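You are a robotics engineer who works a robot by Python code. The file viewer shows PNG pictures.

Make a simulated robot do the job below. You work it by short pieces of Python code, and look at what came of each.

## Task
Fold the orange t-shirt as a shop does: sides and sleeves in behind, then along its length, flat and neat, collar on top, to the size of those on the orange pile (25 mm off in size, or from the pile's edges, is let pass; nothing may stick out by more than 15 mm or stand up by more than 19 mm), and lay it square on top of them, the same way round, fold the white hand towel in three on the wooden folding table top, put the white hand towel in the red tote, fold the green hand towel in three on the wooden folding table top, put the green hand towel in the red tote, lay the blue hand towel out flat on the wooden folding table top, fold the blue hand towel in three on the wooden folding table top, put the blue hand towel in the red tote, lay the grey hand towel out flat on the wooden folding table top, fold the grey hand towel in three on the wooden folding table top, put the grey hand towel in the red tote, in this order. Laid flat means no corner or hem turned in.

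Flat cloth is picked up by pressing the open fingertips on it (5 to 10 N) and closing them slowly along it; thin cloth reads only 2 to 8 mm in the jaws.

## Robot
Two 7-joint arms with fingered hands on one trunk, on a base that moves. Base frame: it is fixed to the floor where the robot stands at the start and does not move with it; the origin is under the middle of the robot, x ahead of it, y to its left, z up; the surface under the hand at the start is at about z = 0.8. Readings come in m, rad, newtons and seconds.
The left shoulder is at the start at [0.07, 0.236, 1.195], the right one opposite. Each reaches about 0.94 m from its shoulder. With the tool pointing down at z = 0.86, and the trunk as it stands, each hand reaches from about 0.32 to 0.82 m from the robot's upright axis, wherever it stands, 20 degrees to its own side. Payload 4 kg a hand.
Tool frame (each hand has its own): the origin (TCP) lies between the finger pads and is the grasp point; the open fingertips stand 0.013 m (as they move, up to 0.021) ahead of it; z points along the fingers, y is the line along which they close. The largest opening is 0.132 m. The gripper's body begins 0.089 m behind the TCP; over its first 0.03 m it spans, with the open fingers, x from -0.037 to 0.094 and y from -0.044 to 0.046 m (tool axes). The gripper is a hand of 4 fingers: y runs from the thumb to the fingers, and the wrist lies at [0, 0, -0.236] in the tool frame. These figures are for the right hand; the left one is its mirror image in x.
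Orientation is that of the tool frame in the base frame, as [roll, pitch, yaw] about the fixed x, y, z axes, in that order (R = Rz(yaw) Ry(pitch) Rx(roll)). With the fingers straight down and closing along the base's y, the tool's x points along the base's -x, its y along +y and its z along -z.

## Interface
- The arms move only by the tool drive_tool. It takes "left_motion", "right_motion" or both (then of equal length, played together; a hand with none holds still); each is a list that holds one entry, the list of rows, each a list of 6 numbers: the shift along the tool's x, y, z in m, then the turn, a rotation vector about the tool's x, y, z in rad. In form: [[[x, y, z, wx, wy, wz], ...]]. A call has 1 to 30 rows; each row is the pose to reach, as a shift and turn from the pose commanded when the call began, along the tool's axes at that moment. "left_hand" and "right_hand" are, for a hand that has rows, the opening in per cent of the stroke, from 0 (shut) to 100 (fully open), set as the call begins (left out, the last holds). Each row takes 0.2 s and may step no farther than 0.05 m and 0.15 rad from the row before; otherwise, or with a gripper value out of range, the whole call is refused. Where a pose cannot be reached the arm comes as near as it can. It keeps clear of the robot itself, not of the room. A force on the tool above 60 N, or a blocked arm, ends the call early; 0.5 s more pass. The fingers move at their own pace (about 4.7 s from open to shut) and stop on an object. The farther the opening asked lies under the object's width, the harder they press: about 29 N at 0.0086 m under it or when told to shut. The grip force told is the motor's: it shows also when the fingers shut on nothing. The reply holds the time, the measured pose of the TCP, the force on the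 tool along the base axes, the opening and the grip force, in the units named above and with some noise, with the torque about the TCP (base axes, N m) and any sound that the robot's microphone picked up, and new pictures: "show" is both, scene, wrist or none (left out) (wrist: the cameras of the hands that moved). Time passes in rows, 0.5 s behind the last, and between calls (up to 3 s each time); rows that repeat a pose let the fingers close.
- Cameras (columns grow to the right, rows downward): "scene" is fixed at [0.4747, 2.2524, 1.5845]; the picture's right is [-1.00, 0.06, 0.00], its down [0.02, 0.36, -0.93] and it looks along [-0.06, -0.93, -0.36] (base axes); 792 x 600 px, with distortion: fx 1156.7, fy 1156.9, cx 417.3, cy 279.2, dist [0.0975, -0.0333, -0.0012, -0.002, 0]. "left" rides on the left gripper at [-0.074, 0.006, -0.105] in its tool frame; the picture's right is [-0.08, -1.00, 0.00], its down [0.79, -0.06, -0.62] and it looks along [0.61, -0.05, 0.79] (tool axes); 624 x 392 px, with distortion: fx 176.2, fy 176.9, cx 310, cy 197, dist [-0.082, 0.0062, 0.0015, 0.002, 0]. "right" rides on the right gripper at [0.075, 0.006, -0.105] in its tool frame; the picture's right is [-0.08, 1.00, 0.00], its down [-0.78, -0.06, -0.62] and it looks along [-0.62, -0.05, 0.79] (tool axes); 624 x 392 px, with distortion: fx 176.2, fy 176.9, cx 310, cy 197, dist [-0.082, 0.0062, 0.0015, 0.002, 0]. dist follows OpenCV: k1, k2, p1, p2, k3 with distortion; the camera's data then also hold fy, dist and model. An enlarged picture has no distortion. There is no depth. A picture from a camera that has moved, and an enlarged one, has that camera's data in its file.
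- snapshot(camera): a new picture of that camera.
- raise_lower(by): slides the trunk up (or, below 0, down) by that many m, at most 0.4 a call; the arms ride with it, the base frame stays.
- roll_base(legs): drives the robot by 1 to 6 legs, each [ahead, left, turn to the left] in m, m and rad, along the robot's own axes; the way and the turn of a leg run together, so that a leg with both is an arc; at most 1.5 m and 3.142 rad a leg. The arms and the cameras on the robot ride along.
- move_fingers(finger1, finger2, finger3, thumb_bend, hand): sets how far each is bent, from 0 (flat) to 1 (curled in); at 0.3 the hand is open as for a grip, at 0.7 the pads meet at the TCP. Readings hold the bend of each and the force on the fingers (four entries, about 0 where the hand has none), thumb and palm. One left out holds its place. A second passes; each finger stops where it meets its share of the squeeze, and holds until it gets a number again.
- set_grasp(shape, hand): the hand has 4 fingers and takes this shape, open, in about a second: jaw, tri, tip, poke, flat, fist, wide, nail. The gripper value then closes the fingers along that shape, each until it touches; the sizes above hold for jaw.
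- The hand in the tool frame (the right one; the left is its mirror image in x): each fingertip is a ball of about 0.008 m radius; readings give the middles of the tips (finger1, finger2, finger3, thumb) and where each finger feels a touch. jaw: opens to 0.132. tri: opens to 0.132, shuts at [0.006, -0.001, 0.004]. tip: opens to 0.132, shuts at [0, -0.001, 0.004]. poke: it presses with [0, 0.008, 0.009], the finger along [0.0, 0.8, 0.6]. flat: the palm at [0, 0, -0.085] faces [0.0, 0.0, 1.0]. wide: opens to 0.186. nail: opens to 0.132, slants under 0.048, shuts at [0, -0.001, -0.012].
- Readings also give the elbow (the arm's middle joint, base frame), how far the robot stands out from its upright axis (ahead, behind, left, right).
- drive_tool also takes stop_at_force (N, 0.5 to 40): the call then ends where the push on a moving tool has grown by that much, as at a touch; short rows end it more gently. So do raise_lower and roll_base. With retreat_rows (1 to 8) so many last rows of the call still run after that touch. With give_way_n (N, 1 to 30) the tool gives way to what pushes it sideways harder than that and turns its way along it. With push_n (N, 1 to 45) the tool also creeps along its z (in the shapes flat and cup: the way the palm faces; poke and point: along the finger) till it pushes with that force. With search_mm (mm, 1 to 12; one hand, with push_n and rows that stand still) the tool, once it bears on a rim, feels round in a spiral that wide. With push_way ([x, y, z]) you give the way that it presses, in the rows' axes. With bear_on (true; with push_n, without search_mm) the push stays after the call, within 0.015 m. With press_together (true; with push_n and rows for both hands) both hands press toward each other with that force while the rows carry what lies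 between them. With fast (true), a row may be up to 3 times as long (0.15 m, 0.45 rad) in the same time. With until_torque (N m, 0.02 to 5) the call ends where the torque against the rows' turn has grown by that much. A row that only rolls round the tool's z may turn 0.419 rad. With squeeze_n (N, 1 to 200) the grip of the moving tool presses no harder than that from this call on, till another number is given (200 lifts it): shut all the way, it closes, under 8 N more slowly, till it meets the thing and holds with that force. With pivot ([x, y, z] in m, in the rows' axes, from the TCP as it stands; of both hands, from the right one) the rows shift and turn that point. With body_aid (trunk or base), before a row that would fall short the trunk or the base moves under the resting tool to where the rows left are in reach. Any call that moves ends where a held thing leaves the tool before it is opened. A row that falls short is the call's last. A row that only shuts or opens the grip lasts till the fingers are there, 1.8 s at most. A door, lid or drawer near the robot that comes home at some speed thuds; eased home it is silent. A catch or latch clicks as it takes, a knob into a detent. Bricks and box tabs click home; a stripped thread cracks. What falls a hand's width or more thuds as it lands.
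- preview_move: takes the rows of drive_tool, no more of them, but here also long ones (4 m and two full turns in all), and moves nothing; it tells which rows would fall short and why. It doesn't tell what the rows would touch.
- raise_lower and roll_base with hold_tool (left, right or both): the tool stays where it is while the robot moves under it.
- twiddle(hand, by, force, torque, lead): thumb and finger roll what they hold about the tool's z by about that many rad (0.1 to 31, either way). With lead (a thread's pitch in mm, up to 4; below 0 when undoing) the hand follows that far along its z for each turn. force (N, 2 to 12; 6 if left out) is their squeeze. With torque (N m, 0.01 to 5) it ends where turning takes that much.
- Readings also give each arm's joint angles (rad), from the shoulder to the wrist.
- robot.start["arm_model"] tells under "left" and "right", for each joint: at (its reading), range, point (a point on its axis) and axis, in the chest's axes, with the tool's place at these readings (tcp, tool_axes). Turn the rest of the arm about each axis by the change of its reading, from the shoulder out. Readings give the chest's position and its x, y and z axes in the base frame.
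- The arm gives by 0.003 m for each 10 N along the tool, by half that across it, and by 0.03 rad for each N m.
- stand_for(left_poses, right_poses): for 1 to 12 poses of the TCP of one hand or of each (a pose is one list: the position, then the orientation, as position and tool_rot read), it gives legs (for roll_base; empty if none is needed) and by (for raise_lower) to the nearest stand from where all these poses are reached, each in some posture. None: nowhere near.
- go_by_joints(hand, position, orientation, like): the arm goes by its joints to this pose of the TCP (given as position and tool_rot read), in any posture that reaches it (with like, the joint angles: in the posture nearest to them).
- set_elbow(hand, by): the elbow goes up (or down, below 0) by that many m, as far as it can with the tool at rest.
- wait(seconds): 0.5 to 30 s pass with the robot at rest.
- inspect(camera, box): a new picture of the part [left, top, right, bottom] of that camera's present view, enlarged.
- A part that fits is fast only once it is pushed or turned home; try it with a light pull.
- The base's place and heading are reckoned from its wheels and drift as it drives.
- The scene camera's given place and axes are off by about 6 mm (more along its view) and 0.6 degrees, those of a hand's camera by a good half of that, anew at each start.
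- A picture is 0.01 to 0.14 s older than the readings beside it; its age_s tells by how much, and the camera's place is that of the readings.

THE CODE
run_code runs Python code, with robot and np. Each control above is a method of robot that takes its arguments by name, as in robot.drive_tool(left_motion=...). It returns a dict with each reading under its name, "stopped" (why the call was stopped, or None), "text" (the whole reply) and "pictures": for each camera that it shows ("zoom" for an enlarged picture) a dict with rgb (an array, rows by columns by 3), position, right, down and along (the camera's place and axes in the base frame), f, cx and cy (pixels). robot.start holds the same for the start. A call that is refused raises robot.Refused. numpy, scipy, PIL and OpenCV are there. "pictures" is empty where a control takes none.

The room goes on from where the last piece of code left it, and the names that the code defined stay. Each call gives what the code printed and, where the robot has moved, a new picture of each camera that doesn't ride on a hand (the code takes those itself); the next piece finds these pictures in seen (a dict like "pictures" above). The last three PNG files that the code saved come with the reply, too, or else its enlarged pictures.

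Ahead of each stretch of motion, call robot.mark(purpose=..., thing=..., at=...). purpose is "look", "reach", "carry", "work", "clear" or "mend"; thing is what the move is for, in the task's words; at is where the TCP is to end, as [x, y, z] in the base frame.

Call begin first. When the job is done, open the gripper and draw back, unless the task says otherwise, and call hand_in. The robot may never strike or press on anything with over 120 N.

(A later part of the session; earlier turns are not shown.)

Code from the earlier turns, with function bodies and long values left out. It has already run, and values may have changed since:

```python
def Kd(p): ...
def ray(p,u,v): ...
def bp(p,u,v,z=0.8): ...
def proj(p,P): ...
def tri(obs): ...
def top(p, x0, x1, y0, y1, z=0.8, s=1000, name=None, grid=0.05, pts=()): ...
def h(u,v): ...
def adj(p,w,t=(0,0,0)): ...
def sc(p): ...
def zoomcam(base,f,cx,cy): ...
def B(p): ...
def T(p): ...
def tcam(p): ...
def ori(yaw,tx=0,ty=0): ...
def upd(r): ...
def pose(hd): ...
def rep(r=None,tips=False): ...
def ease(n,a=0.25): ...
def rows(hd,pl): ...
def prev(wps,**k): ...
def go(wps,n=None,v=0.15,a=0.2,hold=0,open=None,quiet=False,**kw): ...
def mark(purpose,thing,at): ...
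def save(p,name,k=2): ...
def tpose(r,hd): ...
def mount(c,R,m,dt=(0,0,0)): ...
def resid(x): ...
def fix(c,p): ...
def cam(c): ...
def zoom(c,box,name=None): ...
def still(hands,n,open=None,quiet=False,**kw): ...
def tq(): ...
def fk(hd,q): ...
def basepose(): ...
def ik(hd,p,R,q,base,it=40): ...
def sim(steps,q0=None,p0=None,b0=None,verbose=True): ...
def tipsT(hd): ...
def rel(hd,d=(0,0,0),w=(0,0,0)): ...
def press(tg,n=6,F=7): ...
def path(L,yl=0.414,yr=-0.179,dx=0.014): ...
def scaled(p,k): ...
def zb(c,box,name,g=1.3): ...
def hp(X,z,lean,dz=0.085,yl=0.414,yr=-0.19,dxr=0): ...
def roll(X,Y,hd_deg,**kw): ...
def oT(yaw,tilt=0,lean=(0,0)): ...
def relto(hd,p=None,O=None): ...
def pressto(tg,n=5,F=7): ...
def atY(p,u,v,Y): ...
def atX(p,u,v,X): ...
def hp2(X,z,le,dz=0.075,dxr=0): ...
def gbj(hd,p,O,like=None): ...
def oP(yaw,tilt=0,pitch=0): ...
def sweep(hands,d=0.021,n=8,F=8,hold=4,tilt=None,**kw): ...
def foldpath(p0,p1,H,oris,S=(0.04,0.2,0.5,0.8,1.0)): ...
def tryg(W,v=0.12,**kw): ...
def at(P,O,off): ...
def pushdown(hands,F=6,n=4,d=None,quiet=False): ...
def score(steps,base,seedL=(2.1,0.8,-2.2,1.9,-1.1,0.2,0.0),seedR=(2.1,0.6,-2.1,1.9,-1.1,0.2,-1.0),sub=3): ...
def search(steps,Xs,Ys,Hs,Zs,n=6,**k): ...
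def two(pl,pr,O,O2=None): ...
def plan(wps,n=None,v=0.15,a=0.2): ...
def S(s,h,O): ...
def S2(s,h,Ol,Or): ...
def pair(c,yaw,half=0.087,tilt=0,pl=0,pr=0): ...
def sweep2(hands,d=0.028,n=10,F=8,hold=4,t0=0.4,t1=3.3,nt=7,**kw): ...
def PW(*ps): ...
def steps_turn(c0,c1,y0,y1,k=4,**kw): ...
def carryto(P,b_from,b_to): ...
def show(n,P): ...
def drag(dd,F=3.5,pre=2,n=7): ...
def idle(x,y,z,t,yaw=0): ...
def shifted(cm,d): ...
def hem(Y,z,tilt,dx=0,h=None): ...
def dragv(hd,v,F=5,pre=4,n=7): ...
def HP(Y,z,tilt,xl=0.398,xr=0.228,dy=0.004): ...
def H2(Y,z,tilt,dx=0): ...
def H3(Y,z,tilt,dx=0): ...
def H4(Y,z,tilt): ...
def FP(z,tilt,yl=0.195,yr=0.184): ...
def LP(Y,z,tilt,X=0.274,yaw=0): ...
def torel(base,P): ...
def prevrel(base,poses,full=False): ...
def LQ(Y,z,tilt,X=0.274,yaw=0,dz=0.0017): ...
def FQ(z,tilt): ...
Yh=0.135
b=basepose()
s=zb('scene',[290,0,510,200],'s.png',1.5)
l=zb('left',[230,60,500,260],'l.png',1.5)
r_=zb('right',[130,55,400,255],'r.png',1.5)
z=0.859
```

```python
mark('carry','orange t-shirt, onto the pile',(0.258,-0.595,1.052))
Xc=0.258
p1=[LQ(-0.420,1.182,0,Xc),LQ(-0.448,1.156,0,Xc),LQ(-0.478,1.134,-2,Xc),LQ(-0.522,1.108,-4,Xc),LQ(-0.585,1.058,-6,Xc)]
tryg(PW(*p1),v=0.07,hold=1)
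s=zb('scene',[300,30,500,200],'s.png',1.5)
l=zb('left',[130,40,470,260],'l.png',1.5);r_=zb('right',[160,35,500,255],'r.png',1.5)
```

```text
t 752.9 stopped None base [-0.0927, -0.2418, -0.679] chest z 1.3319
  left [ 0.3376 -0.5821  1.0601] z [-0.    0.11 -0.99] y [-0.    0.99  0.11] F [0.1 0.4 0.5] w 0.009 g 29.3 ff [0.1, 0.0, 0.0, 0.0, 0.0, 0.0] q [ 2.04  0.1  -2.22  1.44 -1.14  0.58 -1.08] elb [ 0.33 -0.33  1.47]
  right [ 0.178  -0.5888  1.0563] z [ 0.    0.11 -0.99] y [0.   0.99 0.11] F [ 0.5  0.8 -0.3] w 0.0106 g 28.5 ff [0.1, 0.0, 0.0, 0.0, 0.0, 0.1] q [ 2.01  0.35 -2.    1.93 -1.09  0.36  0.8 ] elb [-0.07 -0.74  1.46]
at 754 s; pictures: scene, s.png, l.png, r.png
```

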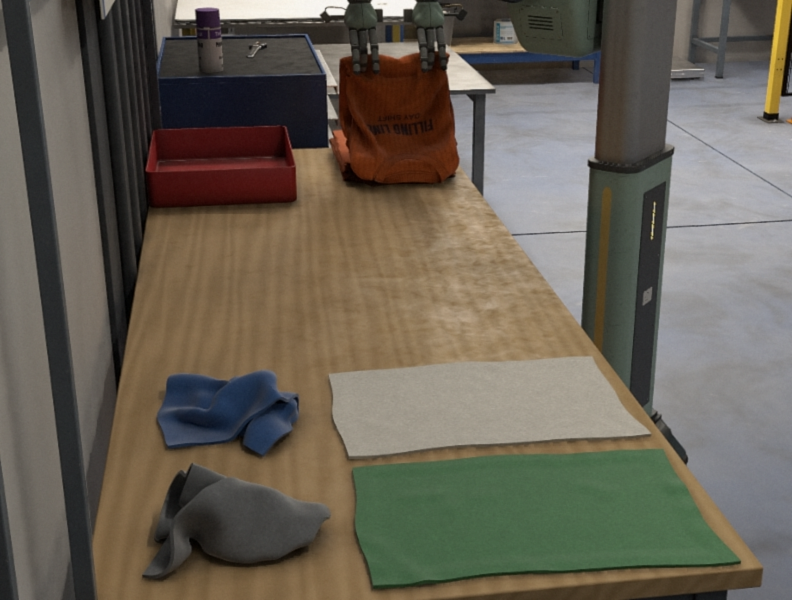

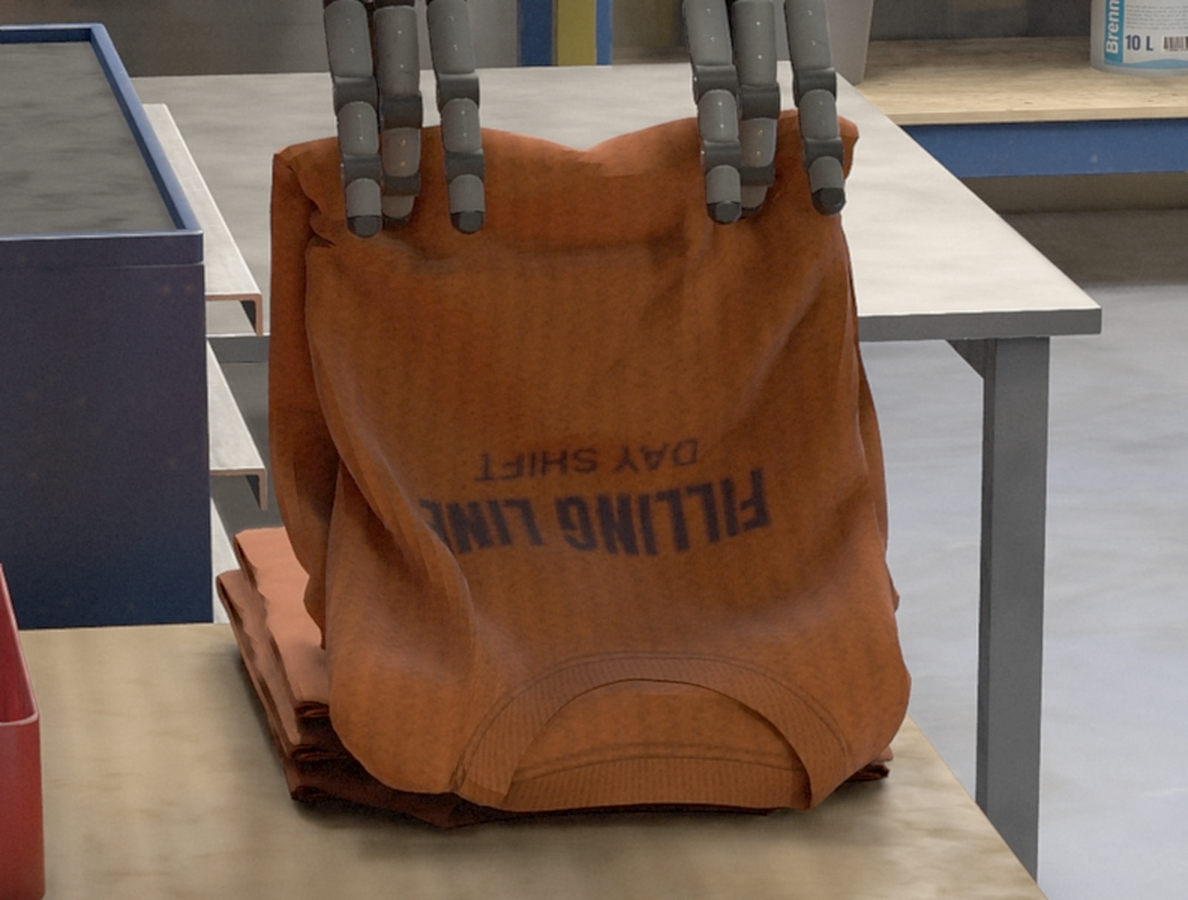

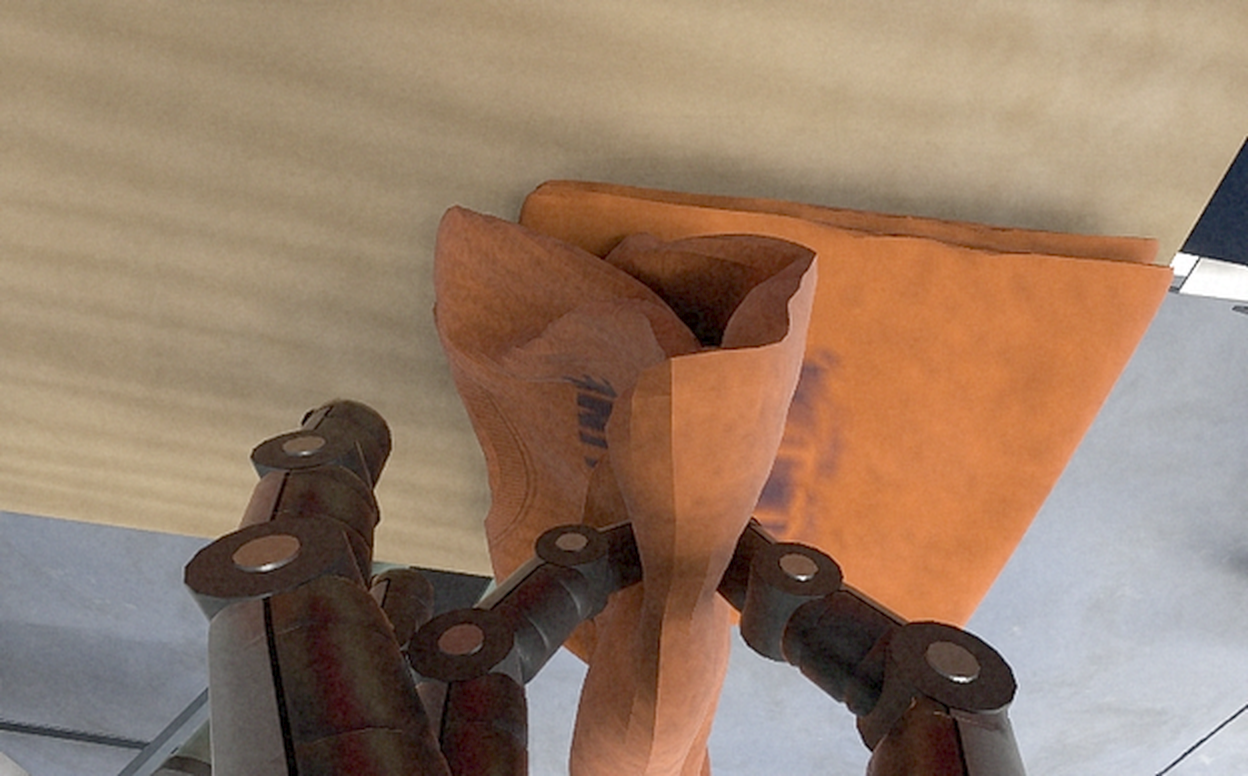

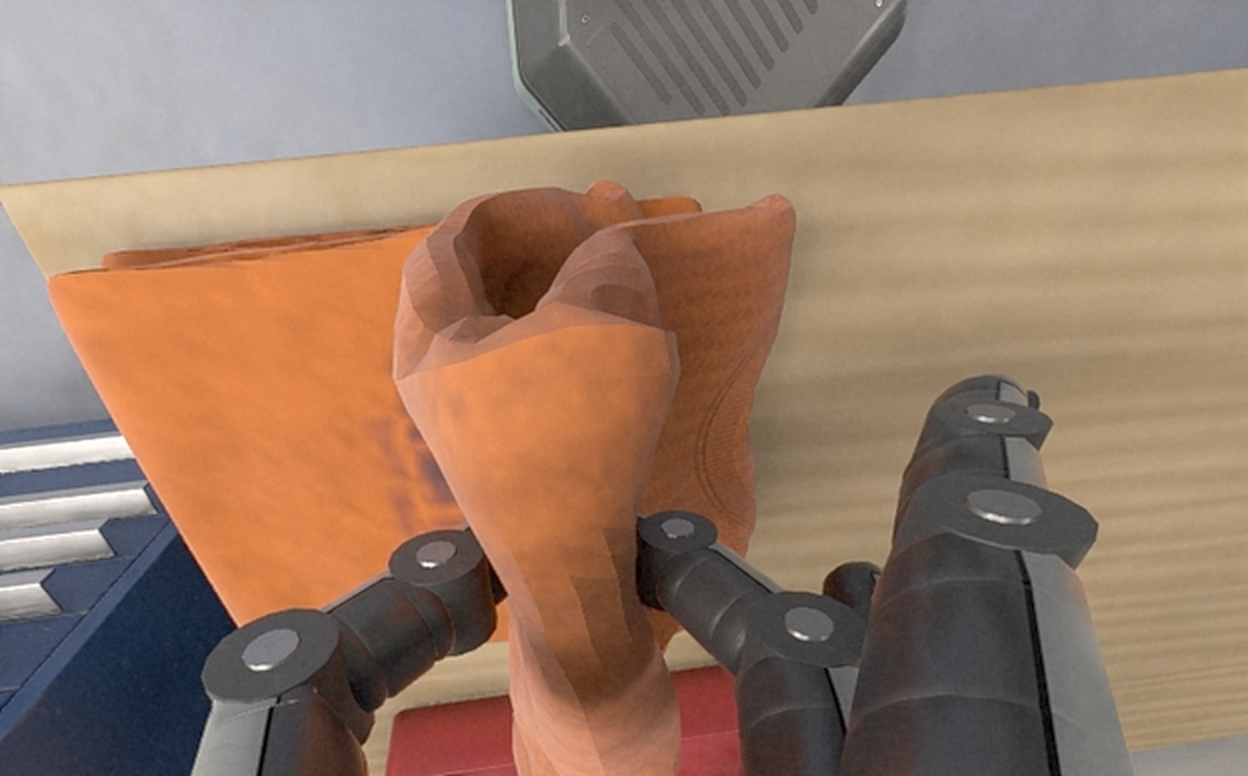

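```python
print('far sh',tri([(l,453,207),(s,335,735)]),[bp(l,453,207,z)[:2].round(3).tolist() for z in (0.84,0.86,0.88)])
print('near sh',tri([(r_,790,200),(s,908,715)]),[bp(r_,790,200,z)[:2].round(3).tolist() for z in (0.84,0.86,0.88)])
print('pile sh',bp(l,527,200,0.859),bp(r_,698,200,0.859))
print('hem corners',[bp(l,640,233,z)[:2].round(3).tolist() for z in (0.87,0.89)],[bp(r_,607,182,z)[:2].round(3).tolist() for z in (0.87,0.89)],tri([(r_,607,182),(s,898,603)]))
print('collar',[bp(l,487,520,z)[:2].round(3).tolist() for z in (0.83,0.85,0.87)],[bp(r_,755,510,z)[:2].round(3).tolist() for z in (0.83,0.85,0.87)])
print([atY(s,a,b_,-0.40).round(3).tolist() for a,b_ in [(500,808),(810,808)]])
```

```text
far sh (array([ 0.39298258, -0.43588562,  0.851187  ]), [np.float64(0.007837935396775983), np.float64(0.007837935396776017)]) [[0.384, -0.43], [0.386, -0.439], [0.388, -0.448]]
near sh (array([ 0.13484387, -0.43950816,  0.84851432]), [np.float64(0.006509566814263543), np.float64(0.006509566814263633)]) [[0.129, -0.434], [0.128, -0.444], [0.127, -0.454]]
pile sh [ 0.39220251 -0.47714777  0.859     ] [ 0.1241689  -0.48962586  0.859     ]
hem corners [[0.385, -0.536], [0.387, -0.539]] [[0.114, -0.536], [0.114, -0.54]] (array([ 0.12039799, -0.5384415 ,  0.87487657]), [np.float64(0.006793445084039327), np.float64(0.0067934450840393505)])
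collar [[0.177, -0.415], [0.191, -0.425], [0.205, -0.435]] [[0.321, -0.415], [0.308, -0.426], [0.296, -0.436]]
[[0.332, -0.4, 0.824], [0.193, -0.4, 0.819]]
at 754 s; pictures: none, as the robot has not moved
```

```python
mark('mend','orange t-shirt, onto the pile',(0.257,-0.57,1.04))
Xc=0.259
tryg(PW(LQ(-0.535,1.12,-4,Xc),LQ(-0.47,1.152,0,Xc),LQ(-0.422,1.150,0,Xc)),v=0.10,hold=1,quiet=True)
s0=zb('scene',[300,30,500,200],'s0.png',1.5)
tryg(PW(LQ(-0.427,1.126,0,Xc),LQ(-0.45,1.108,-2,Xc),LQ(-0.50,1.082,-5,Xc),LQ(-0.575,1.036,-9,Xc)),v=0.07,hold=1)
s=zb('scene',[300,30,500,200],'s.png',1.5)
l=zb('left',[130,40,470,260],'l.png',1.5);r_=zb('right',[160,35,500,255],'r.png',1.5)
```

```text
t 763.7 stopped None base [-0.0927, -0.2418, -0.679] chest z 1.3326
  left [ 0.3394 -0.5718  1.0378] z [ 0.    0.15 -0.99] y [-0.    0.99  0.15] F [0.  0.3 0.6] w 0.009 g 29.1 ff [0.0, 0.1, 0.0, 0.0, 0.1, 0.0] q [ 2.    0.08 -2.24  1.43 -1.15  0.57 -1.09] elb [ 0.34 -0.34  1.46]
  right [ 0.179  -0.5794  1.0346] z [ 0.    0.15 -0.99] y [-0.    0.99  0.15] F [0.3 0.7 0.2] w 0.0106 g 29.0 ff [0.0, 0.0, 0.1, 0.1, 0.0, 0.1] q [ 1.96  0.35 -2.02  1.92 -1.04  0.34  0.8 ] elb [-0.07 -0.74  1.45]
at 766 s; pictures: scene, s.png, l.png, r.png
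```

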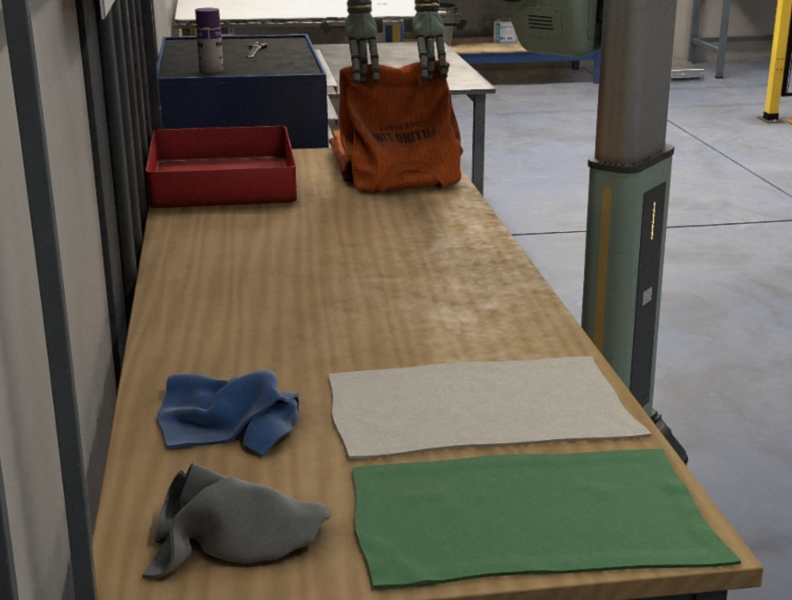

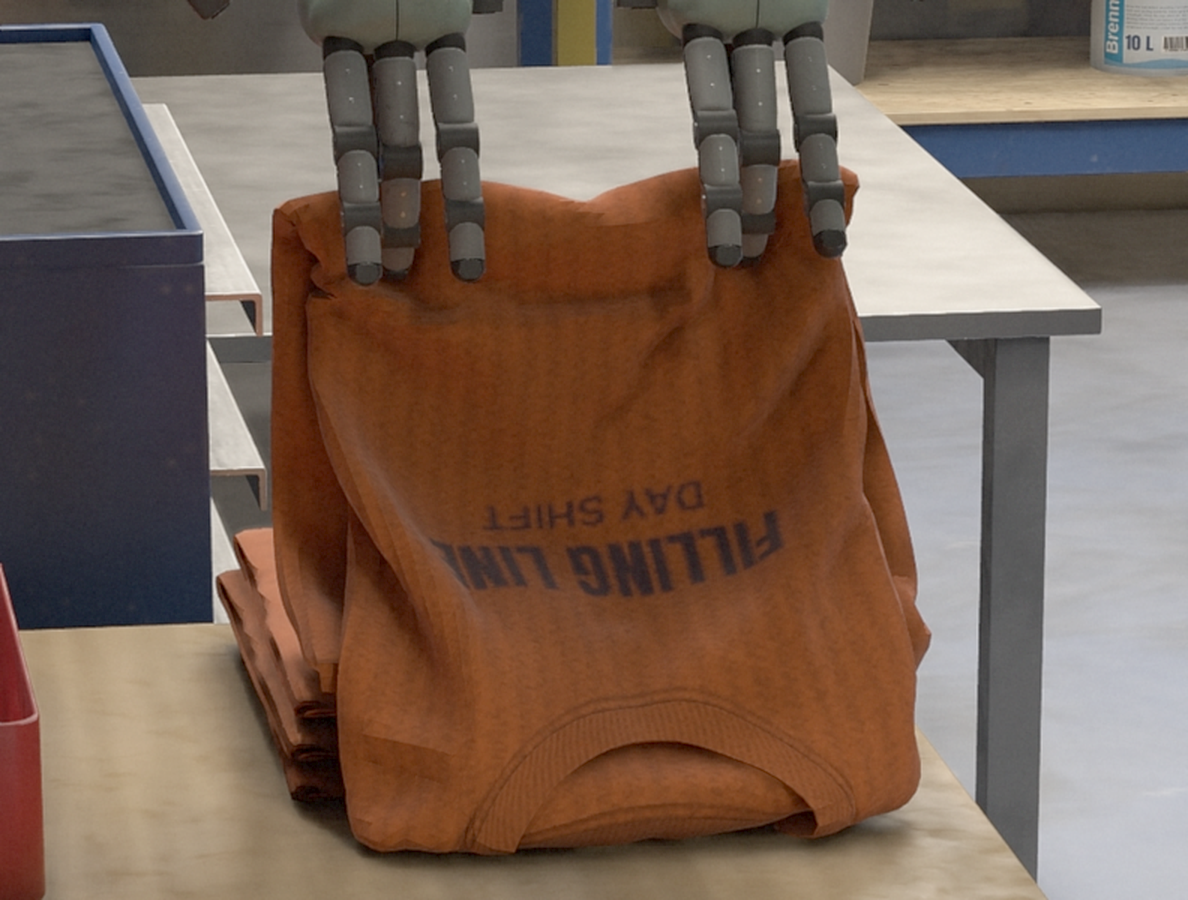

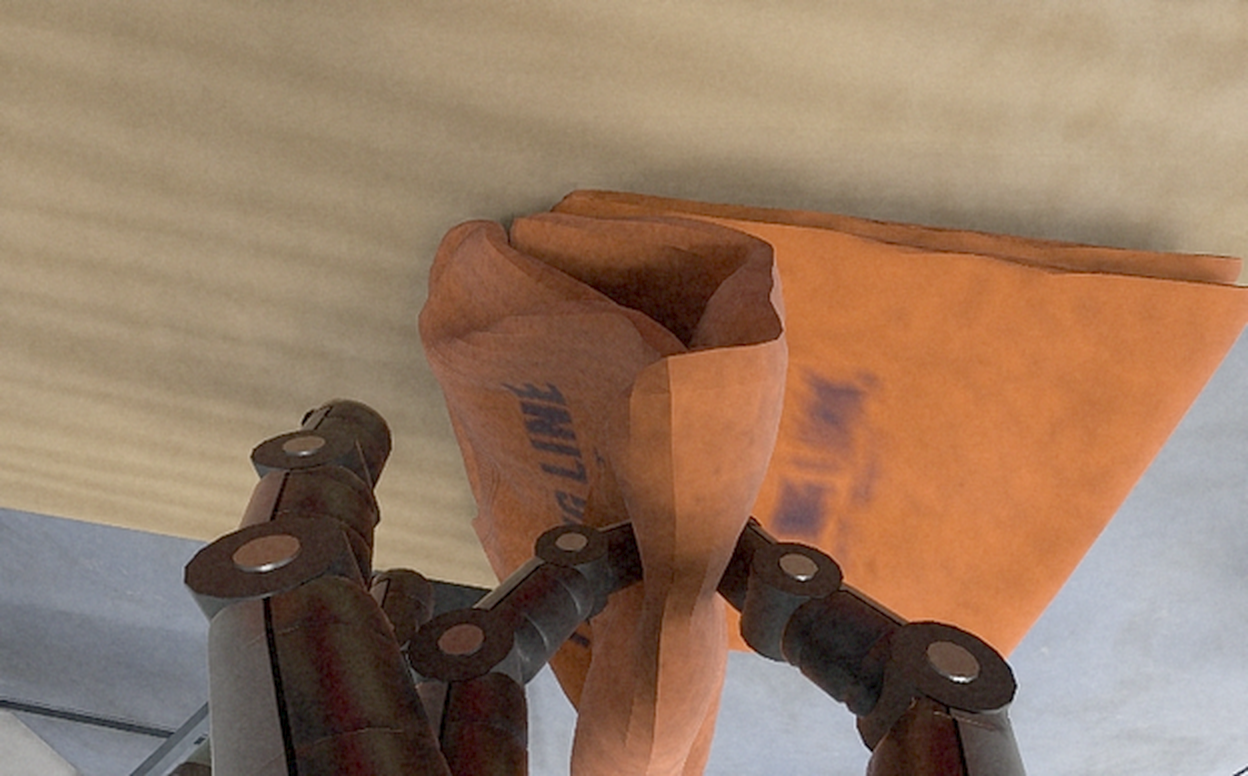

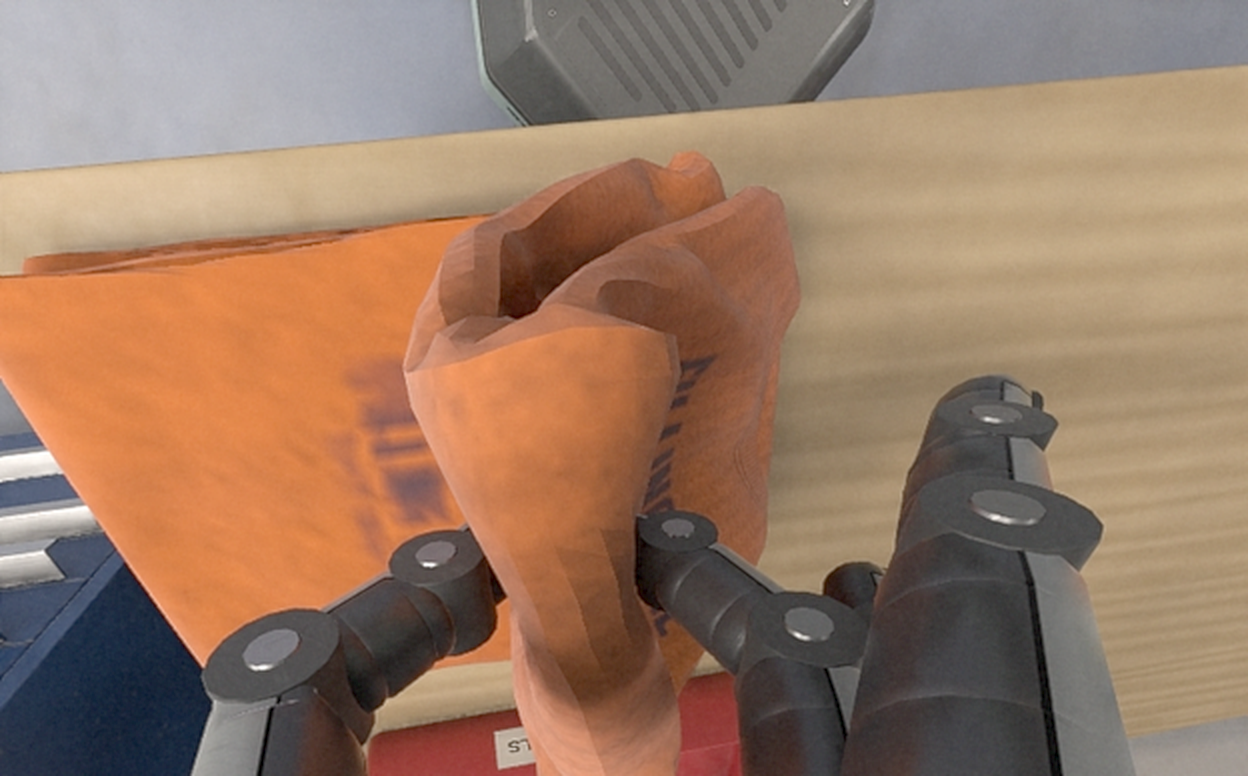

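```python
print([bp(r_,690,153,z)[:2].round(3).tolist() for z in (0.87,0.89)],[bp(l,520,217,z)[:2].round(3).tolist() for z in (0.86,0.88)],bp(r_,765,187,0.83),bp(l,470,221,0.83))
mark('carry','orange t-shirt, onto the pile',(0.26,-0.757,0.897))
tryg(PW(LQ(-0.618,1.015,-9,0.265)),v=0.07,quiet=True)
b2=(-0.125,-0.50,-44,1.333)
prevrel(b2,[LQ(-0.618,1.015,-9,0.265),LQ(-0.67,0.975,-14,0.264),LQ(-0.72,0.93,-22,0.262),LQ(-0.757,0.897,-28,0.26),LQ(-0.81,0.895,-8,0.26)])
roll(*b2[:3],hold_tool='both')
s=zb('scene',[300,30,500,200],'s.png',1.5)
l=zb('left',[130,40,470,260],'l.png',1.5);r_=zb('right',[160,35,500,255],'r.png',1.5)
```

```text
[[0.109, -0.489], [0.109, -0.496]] [[0.388, -0.461], [0.39, -0.469]] [ 0.12393496 -0.43311669  0.83      ] [ 0.38115193 -0.42128978  0.83      ]
[-0.12, -0.5, -44.0, 1.33] every row is in reach
t 774.2 stopped None base [-0.0836, -0.5205, -0.686] chest z 1.3314
  left [ 0.3445 -0.6226  1.0169] z [ 0.    0.16 -0.99] y [0.   0.99 0.16] F [0.1 0.4 0.6] w 0.009 g 29.1 ff [0.0, 0.0, 0.1, 0.0, 0.0, 0.1] q [ 2.11  0.68 -2.29  2.15 -1.19  0.24 -1.03] elb [ 0.41 -0.43  1.46]
  right [ 0.1841 -0.6302  1.0138] z [-0.    0.16 -0.99] y [-0.    0.99  0.16] F [0.3 0.9 0.2] w 0.0106 g 29.2 ff [0.0, 0.0, 0.1, 0.1, 0.1, 0.0] q [ 1.86 -0.11 -1.83  1.94 -1.03  0.21  1.3 ] elb [ 0.04 -0.91  1.42]
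base now [ -0.131  -0.511 -44.555   1.331]
at 777 s; pictures: scene, s.png, l.png, r.png
```

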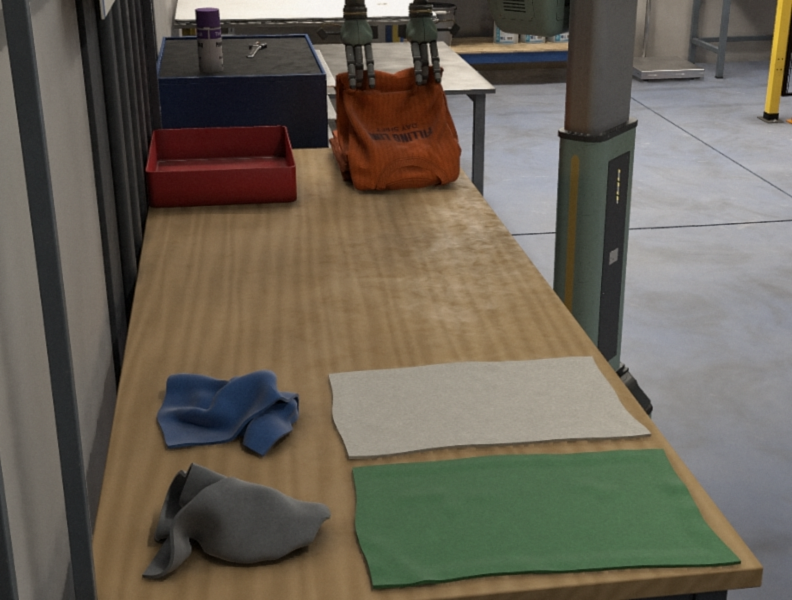

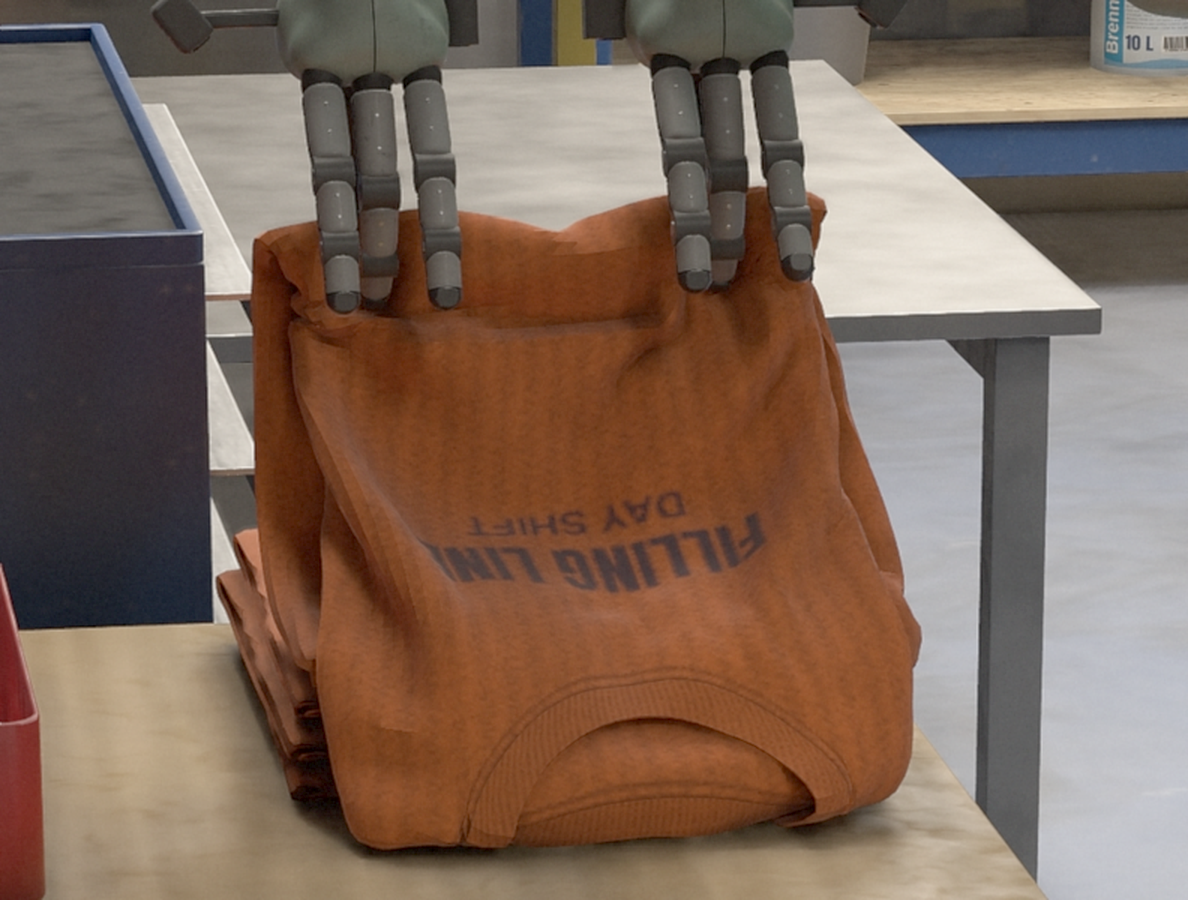

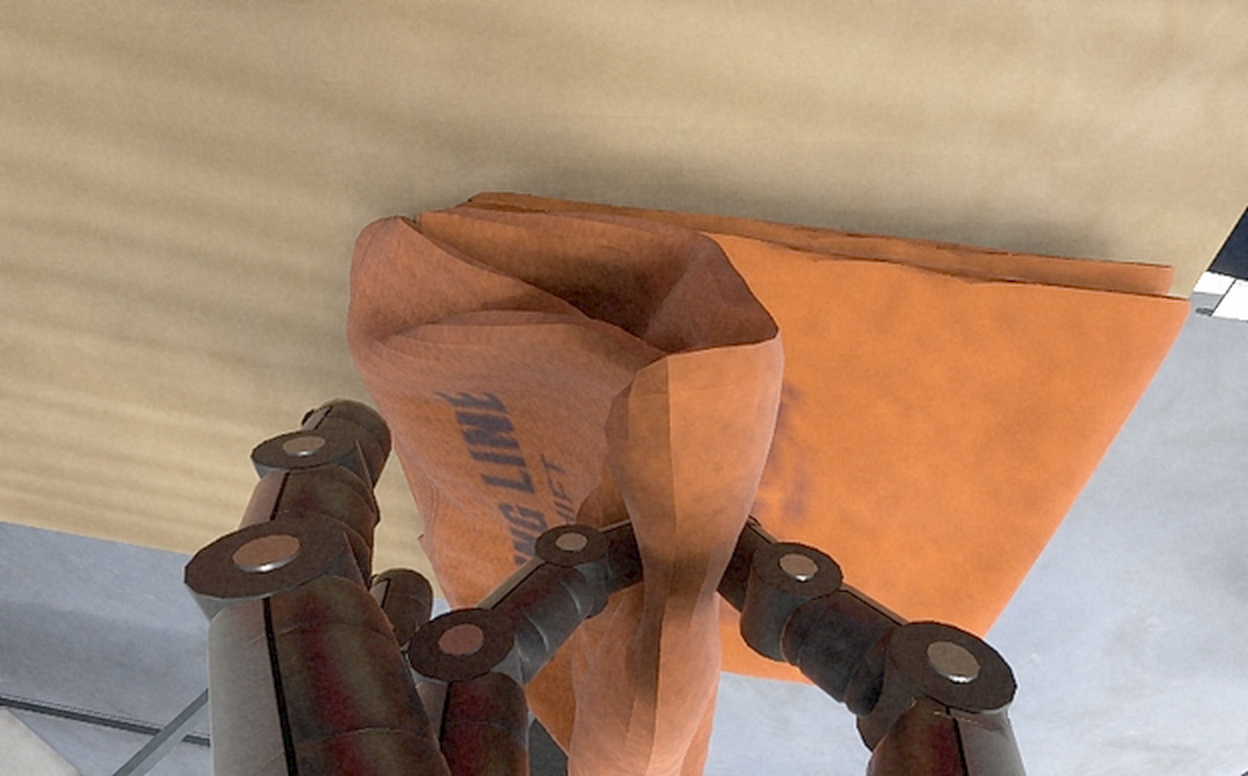

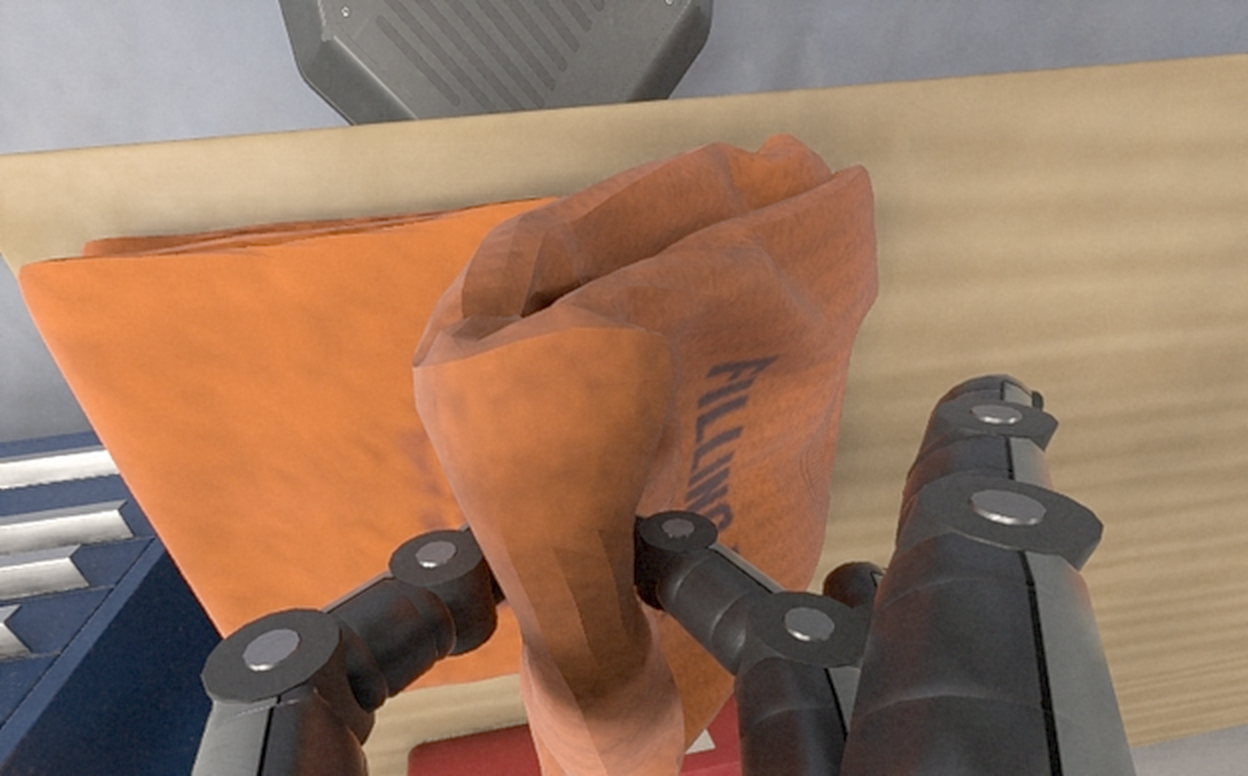

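```python
z=0.859
print('far fold',bp(l,1189,300,z),'near fold',bp(r_,20,268,z))
print('fold line L',[bp(l,a,b_,z)[:2].round(3).tolist() for a,b_ in [(1140,395),(1060,530),(990,635)]],'R',[bp(r_,a,b_,z)[:2].round(3).tolist() for a,b_ in [(60,355),(140,510),(220,635)]])
print('far side',[bp(l,a,b_,z)[:2].round(3).tolist() for a,b_ in [(720,238),(880,262),(1000,282)]],'near side',[bp(r_,a,b_,z)[:2].round(3).tolist() for a,b_ in [(550,197),(400,222),(200,255)]])
print('my edges far',[bp(l,a,b_,z)[:2].round(3).tolist() for a,b_,z in [(422,212,0.86),(520,210,0.87),(700,232,0.89)]],'near',[bp(r_,a,b_,z)[:2].round(3).tolist() for a,b_,z in [(780,135,0.875),(715,143,0.885),(860,167,0.84)]])
```

```text
far fold [ 0.39351399 -0.80050142  0.859     ] near fold [ 0.12756971 -0.80413822  0.859     ]
fold line L [[0.355, -0.805], [0.282, -0.807], [0.203, -0.806]] R [[0.158, -0.809], [0.231, -0.815], [0.317, -0.815]]
far side [[0.396, -0.607], [0.394, -0.676], [0.392, -0.726]] near side [[0.122, -0.598], [0.125, -0.66], [0.129, -0.739]]
my edges far [[0.393, -0.473], [0.399, -0.523], [0.4, -0.602]] near [[0.11, -0.511], [0.111, -0.541], [0.123, -0.451]]
at 777 s; pictures: none, as the robot has not moved
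```

```python
tryg(PW(LQ(-0.678,0.982,-15,0.264),LQ(-0.722,0.942,-22,0.261),LQ(-0.750,0.912,-28,0.258)),v=0.06,hold=1)
s=zb('scene',[305,60,485,200],'s.png',1.5)
l=zb('left',[40,20,440,280],'l.png',1.5);r_=zb('right',[190,15,590,275],'r.png',1.5)
```

```text
t 785.0 stopped None base [-0.0836, -0.5204, -0.686] chest z 1.3319
  left [ 0.3377 -0.7461  0.9141] z [ 0.    0.46 -0.89] y [-0.    0.89  0.46] F [0.1 0.8 1.4] w 0.0088 g 29.0 ff [0.1, 0.1, 0.1, 0.0, 0.0, 0.0] q [ 1.72  0.01 -2.38  1.29 -1.3   0.56 -1.23] elb [ 0.32 -0.65  1.36]
  right [ 0.1777 -0.7549  0.9104] z [-0.    0.47 -0.88] y [0.   0.88 0.47] F [0.4 2.  0.8] w 0.0101 g 28.7 ff [0.0, 0.1, 0.0, 0.0, 0.1, 0.1] q [ 1.61  0.28 -2.08  1.76 -0.76  0.32  0.72] elb [-0.05 -1.02  1.33]
at 786 s; pictures: scene, s.png, l.png, r.png
```

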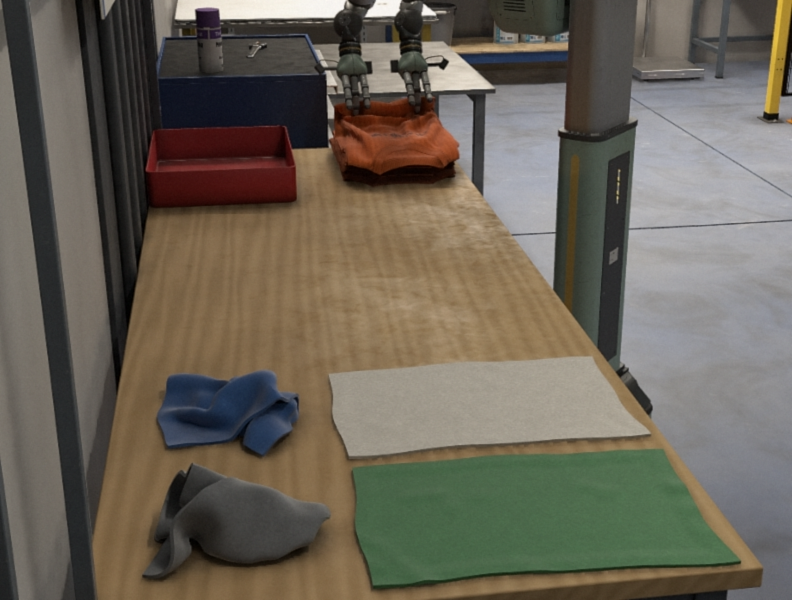

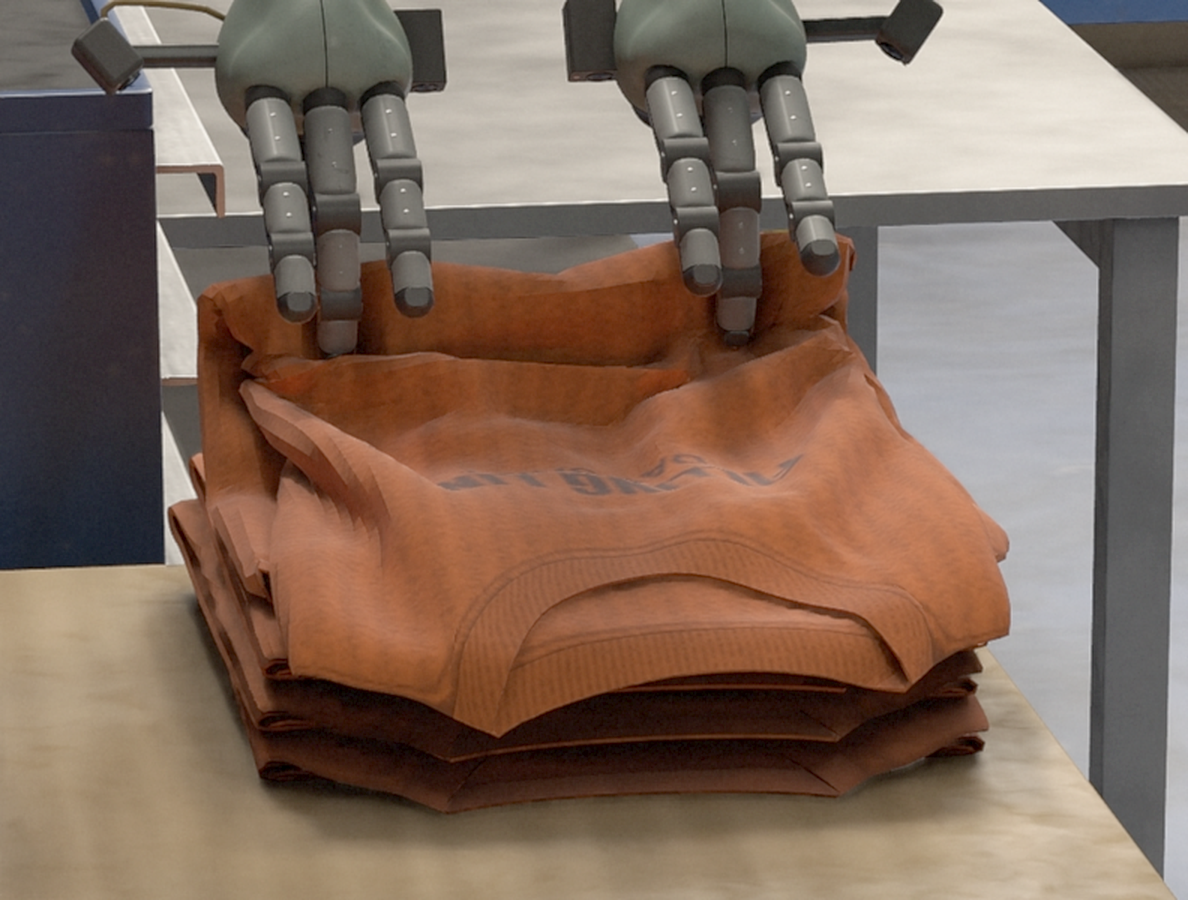

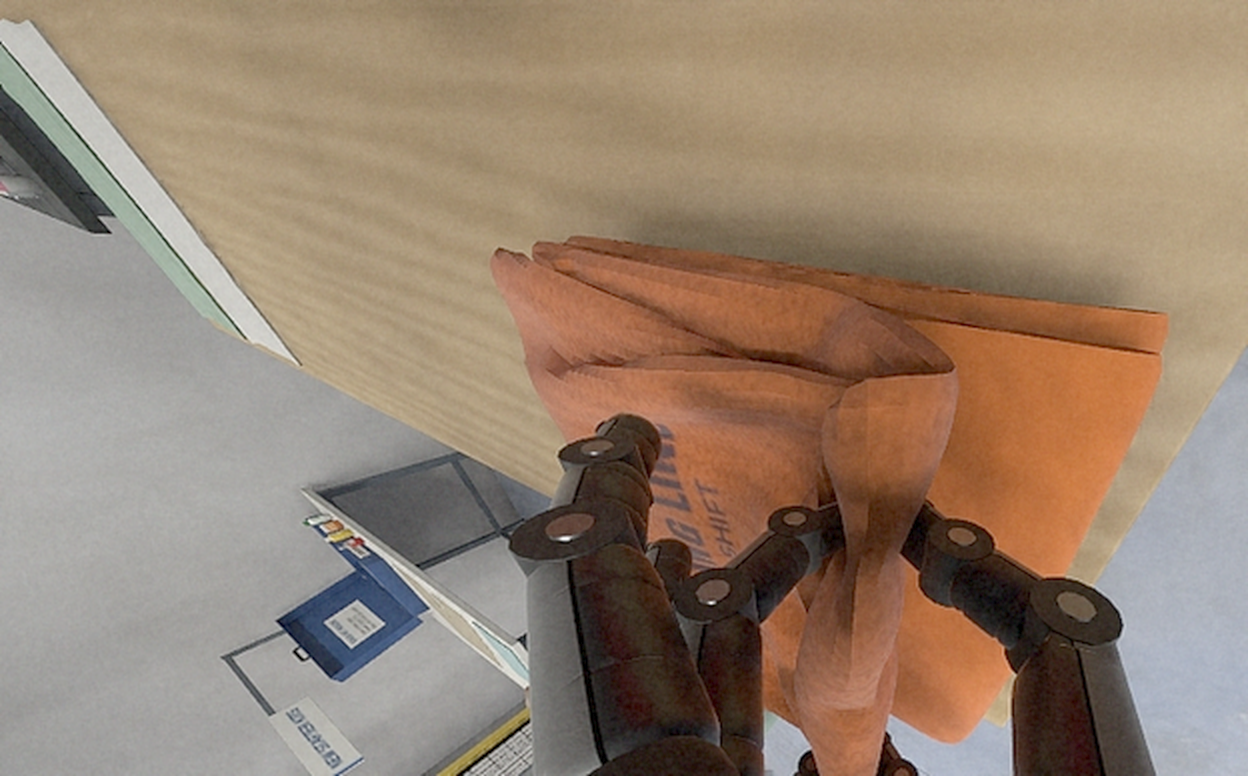

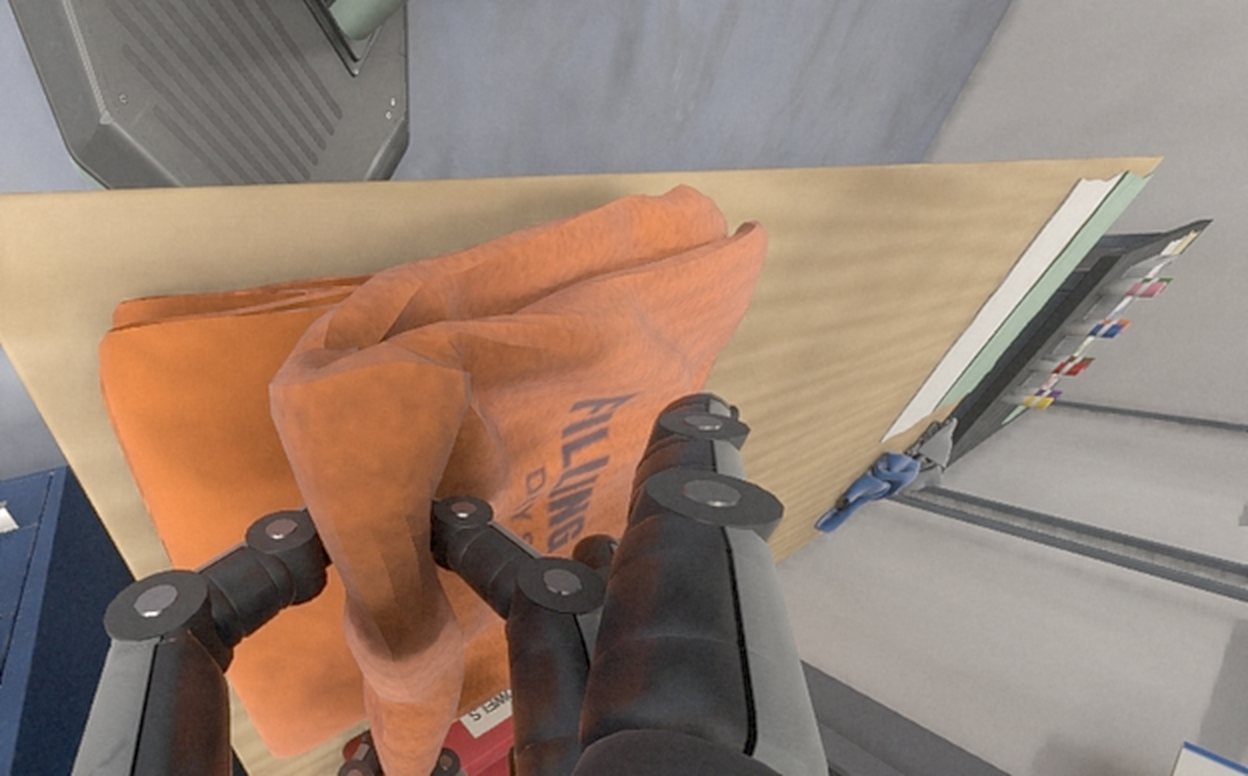

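```python
print('far sh',tri([(l,497,250),(s,290,667)]),[bp(l,497,250,z)[:2].round(3).tolist() for z in (0.86,0.87,0.88)])
print('near sh',tri([(r_,757,222),(s,1008,632)]),[bp(r_,757,222,z)[:2].round(3).tolist() for z in (0.86,0.87,0.88)])
print('near hem',tri([(r_,682,185),(s,1008,548)]),[bp(r_,682,185,z)[:2].round(3).tolist() for z in (0.87,0.88,0.89)])
print('far hem',[bp(l,537,243,z)[:2].round(3).tolist() for z in (0.86,0.87,0.88)],'pile far sh',bp(l,570,237,0.855))
for nm,Y,pts in [('mine',-0.445,[(290,667),(1008,632)]),('tips',-0.41,[(498,737),(905,692)]),('pile sh',-0.47,[(268,668),(983,668),(258,720),(258,772),(985,745)]),('pile tips',-0.425,[(450,760),(836,740),(450,812),(836,795)]),('hem',-0.5,[(245,585),(1008,548)])]:
    print(nm,[atY(s,a,b_,Y)[[0,2]].round(3).tolist() for a,b_ in pts])
```

```text
far sh (array([ 0.39769385, -0.45582656,  0.85966478]), [np.float64(0.009269432690695422), np.float64(0.00926943269069548)]) [[0.388, -0.452], [0.39, -0.474], [0.391, -0.495]]
near sh (array([ 0.12534917, -0.47849235,  0.85641271]), [np.float64(0.008314463968502822), np.float64(0.008314463968502831)]) [[0.117, -0.481], [0.117, -0.503], [0.117, -0.524]]
near hem (array([ 0.10829911, -0.57056786,  0.86511709]), [np.float64(0.007554061086392423), np.float64(0.007554061086392311)]) [[0.101, -0.574], [0.102, -0.591], [0.103, -0.607]]
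far hem [[0.395, -0.497], [0.396, -0.516], [0.397, -0.534]] pile far sh [ 0.39968201 -0.52021533  0.855     ]
mine [[0.408, 0.861], [0.14, 0.864]]
tips [[0.336, 0.841], [0.185, 0.852]]
pile sh [[0.413, 0.854], [0.145, 0.843], [0.418, 0.834], [0.418, 0.814], [0.143, 0.814]]
pile tips [[0.352, 0.829], [0.208, 0.831], [0.352, 0.809], [0.208, 0.81]]
hem [[0.419, 0.878], [0.13, 0.882]]
at 786 s; pictures: none, as the robot has not moved
```

```python
tryg(PW(LQ(-0.766,0.902,-32,0.259),LQ(-0.776,0.892,-35,0.258)),v=0.04,a=0.15,hold=1)
s=zb('scene',[305,60,485,200],'s.png',1.5)
l=zb('left',[40,20,440,280],'l.png',1.5);r_=zb('right',[190,15,590,275],'r.png',1.5)
```

```text
left hand would fall short: row 6 (row 6: joint 3, 5 at its end (1 is at the shoulder); short by 0.005 m and 0.017 rad; the last pose is in reach with the trunk moved by 0.05 m; with body_aid the robot looks for a place from which the rows are in reach)
left fingertips at the last pose, as now bent (base frame): [[0.423, -0.671, 0.934], [0.405, -0.727, 0.896], [0.378, -0.675, 0.935], [0.407, -0.744, 0.886]]
right fingertips at the last pose, as now bent (base frame): [[0.219, -0.691, 0.94], [0.248, -0.75, 0.893], [0.266, -0.692, 0.932], [0.25, -0.768, 0.884]]
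Traceback (most recent call last):
  File "code285", line 1, in <module>
    tryg(PW(LQ(-0.766,0.902,-32,0.259),LQ(-0.776,0.892,-35,0.258)),v=0.04,a=0.15,hold=1)
    ~~~~^^^^^^^^^^^^^^^^^^^^^^^^^^^^^^^^^^^^^^^^^^^^^^^^^^^^^^^^^^^^^^^^^^^^^^^^^^^^^^^^
  File "code65", line 4, in tryg
    if 'every row' not in r['text']: print(r['text']);raise RuntimeError('not in reach')
                                                      ^^^^^^^^^^^^^^^^^^^^^^^^^^^^^^^^^^
RuntimeError: not in reach
at 786 s; pictures: scene
```

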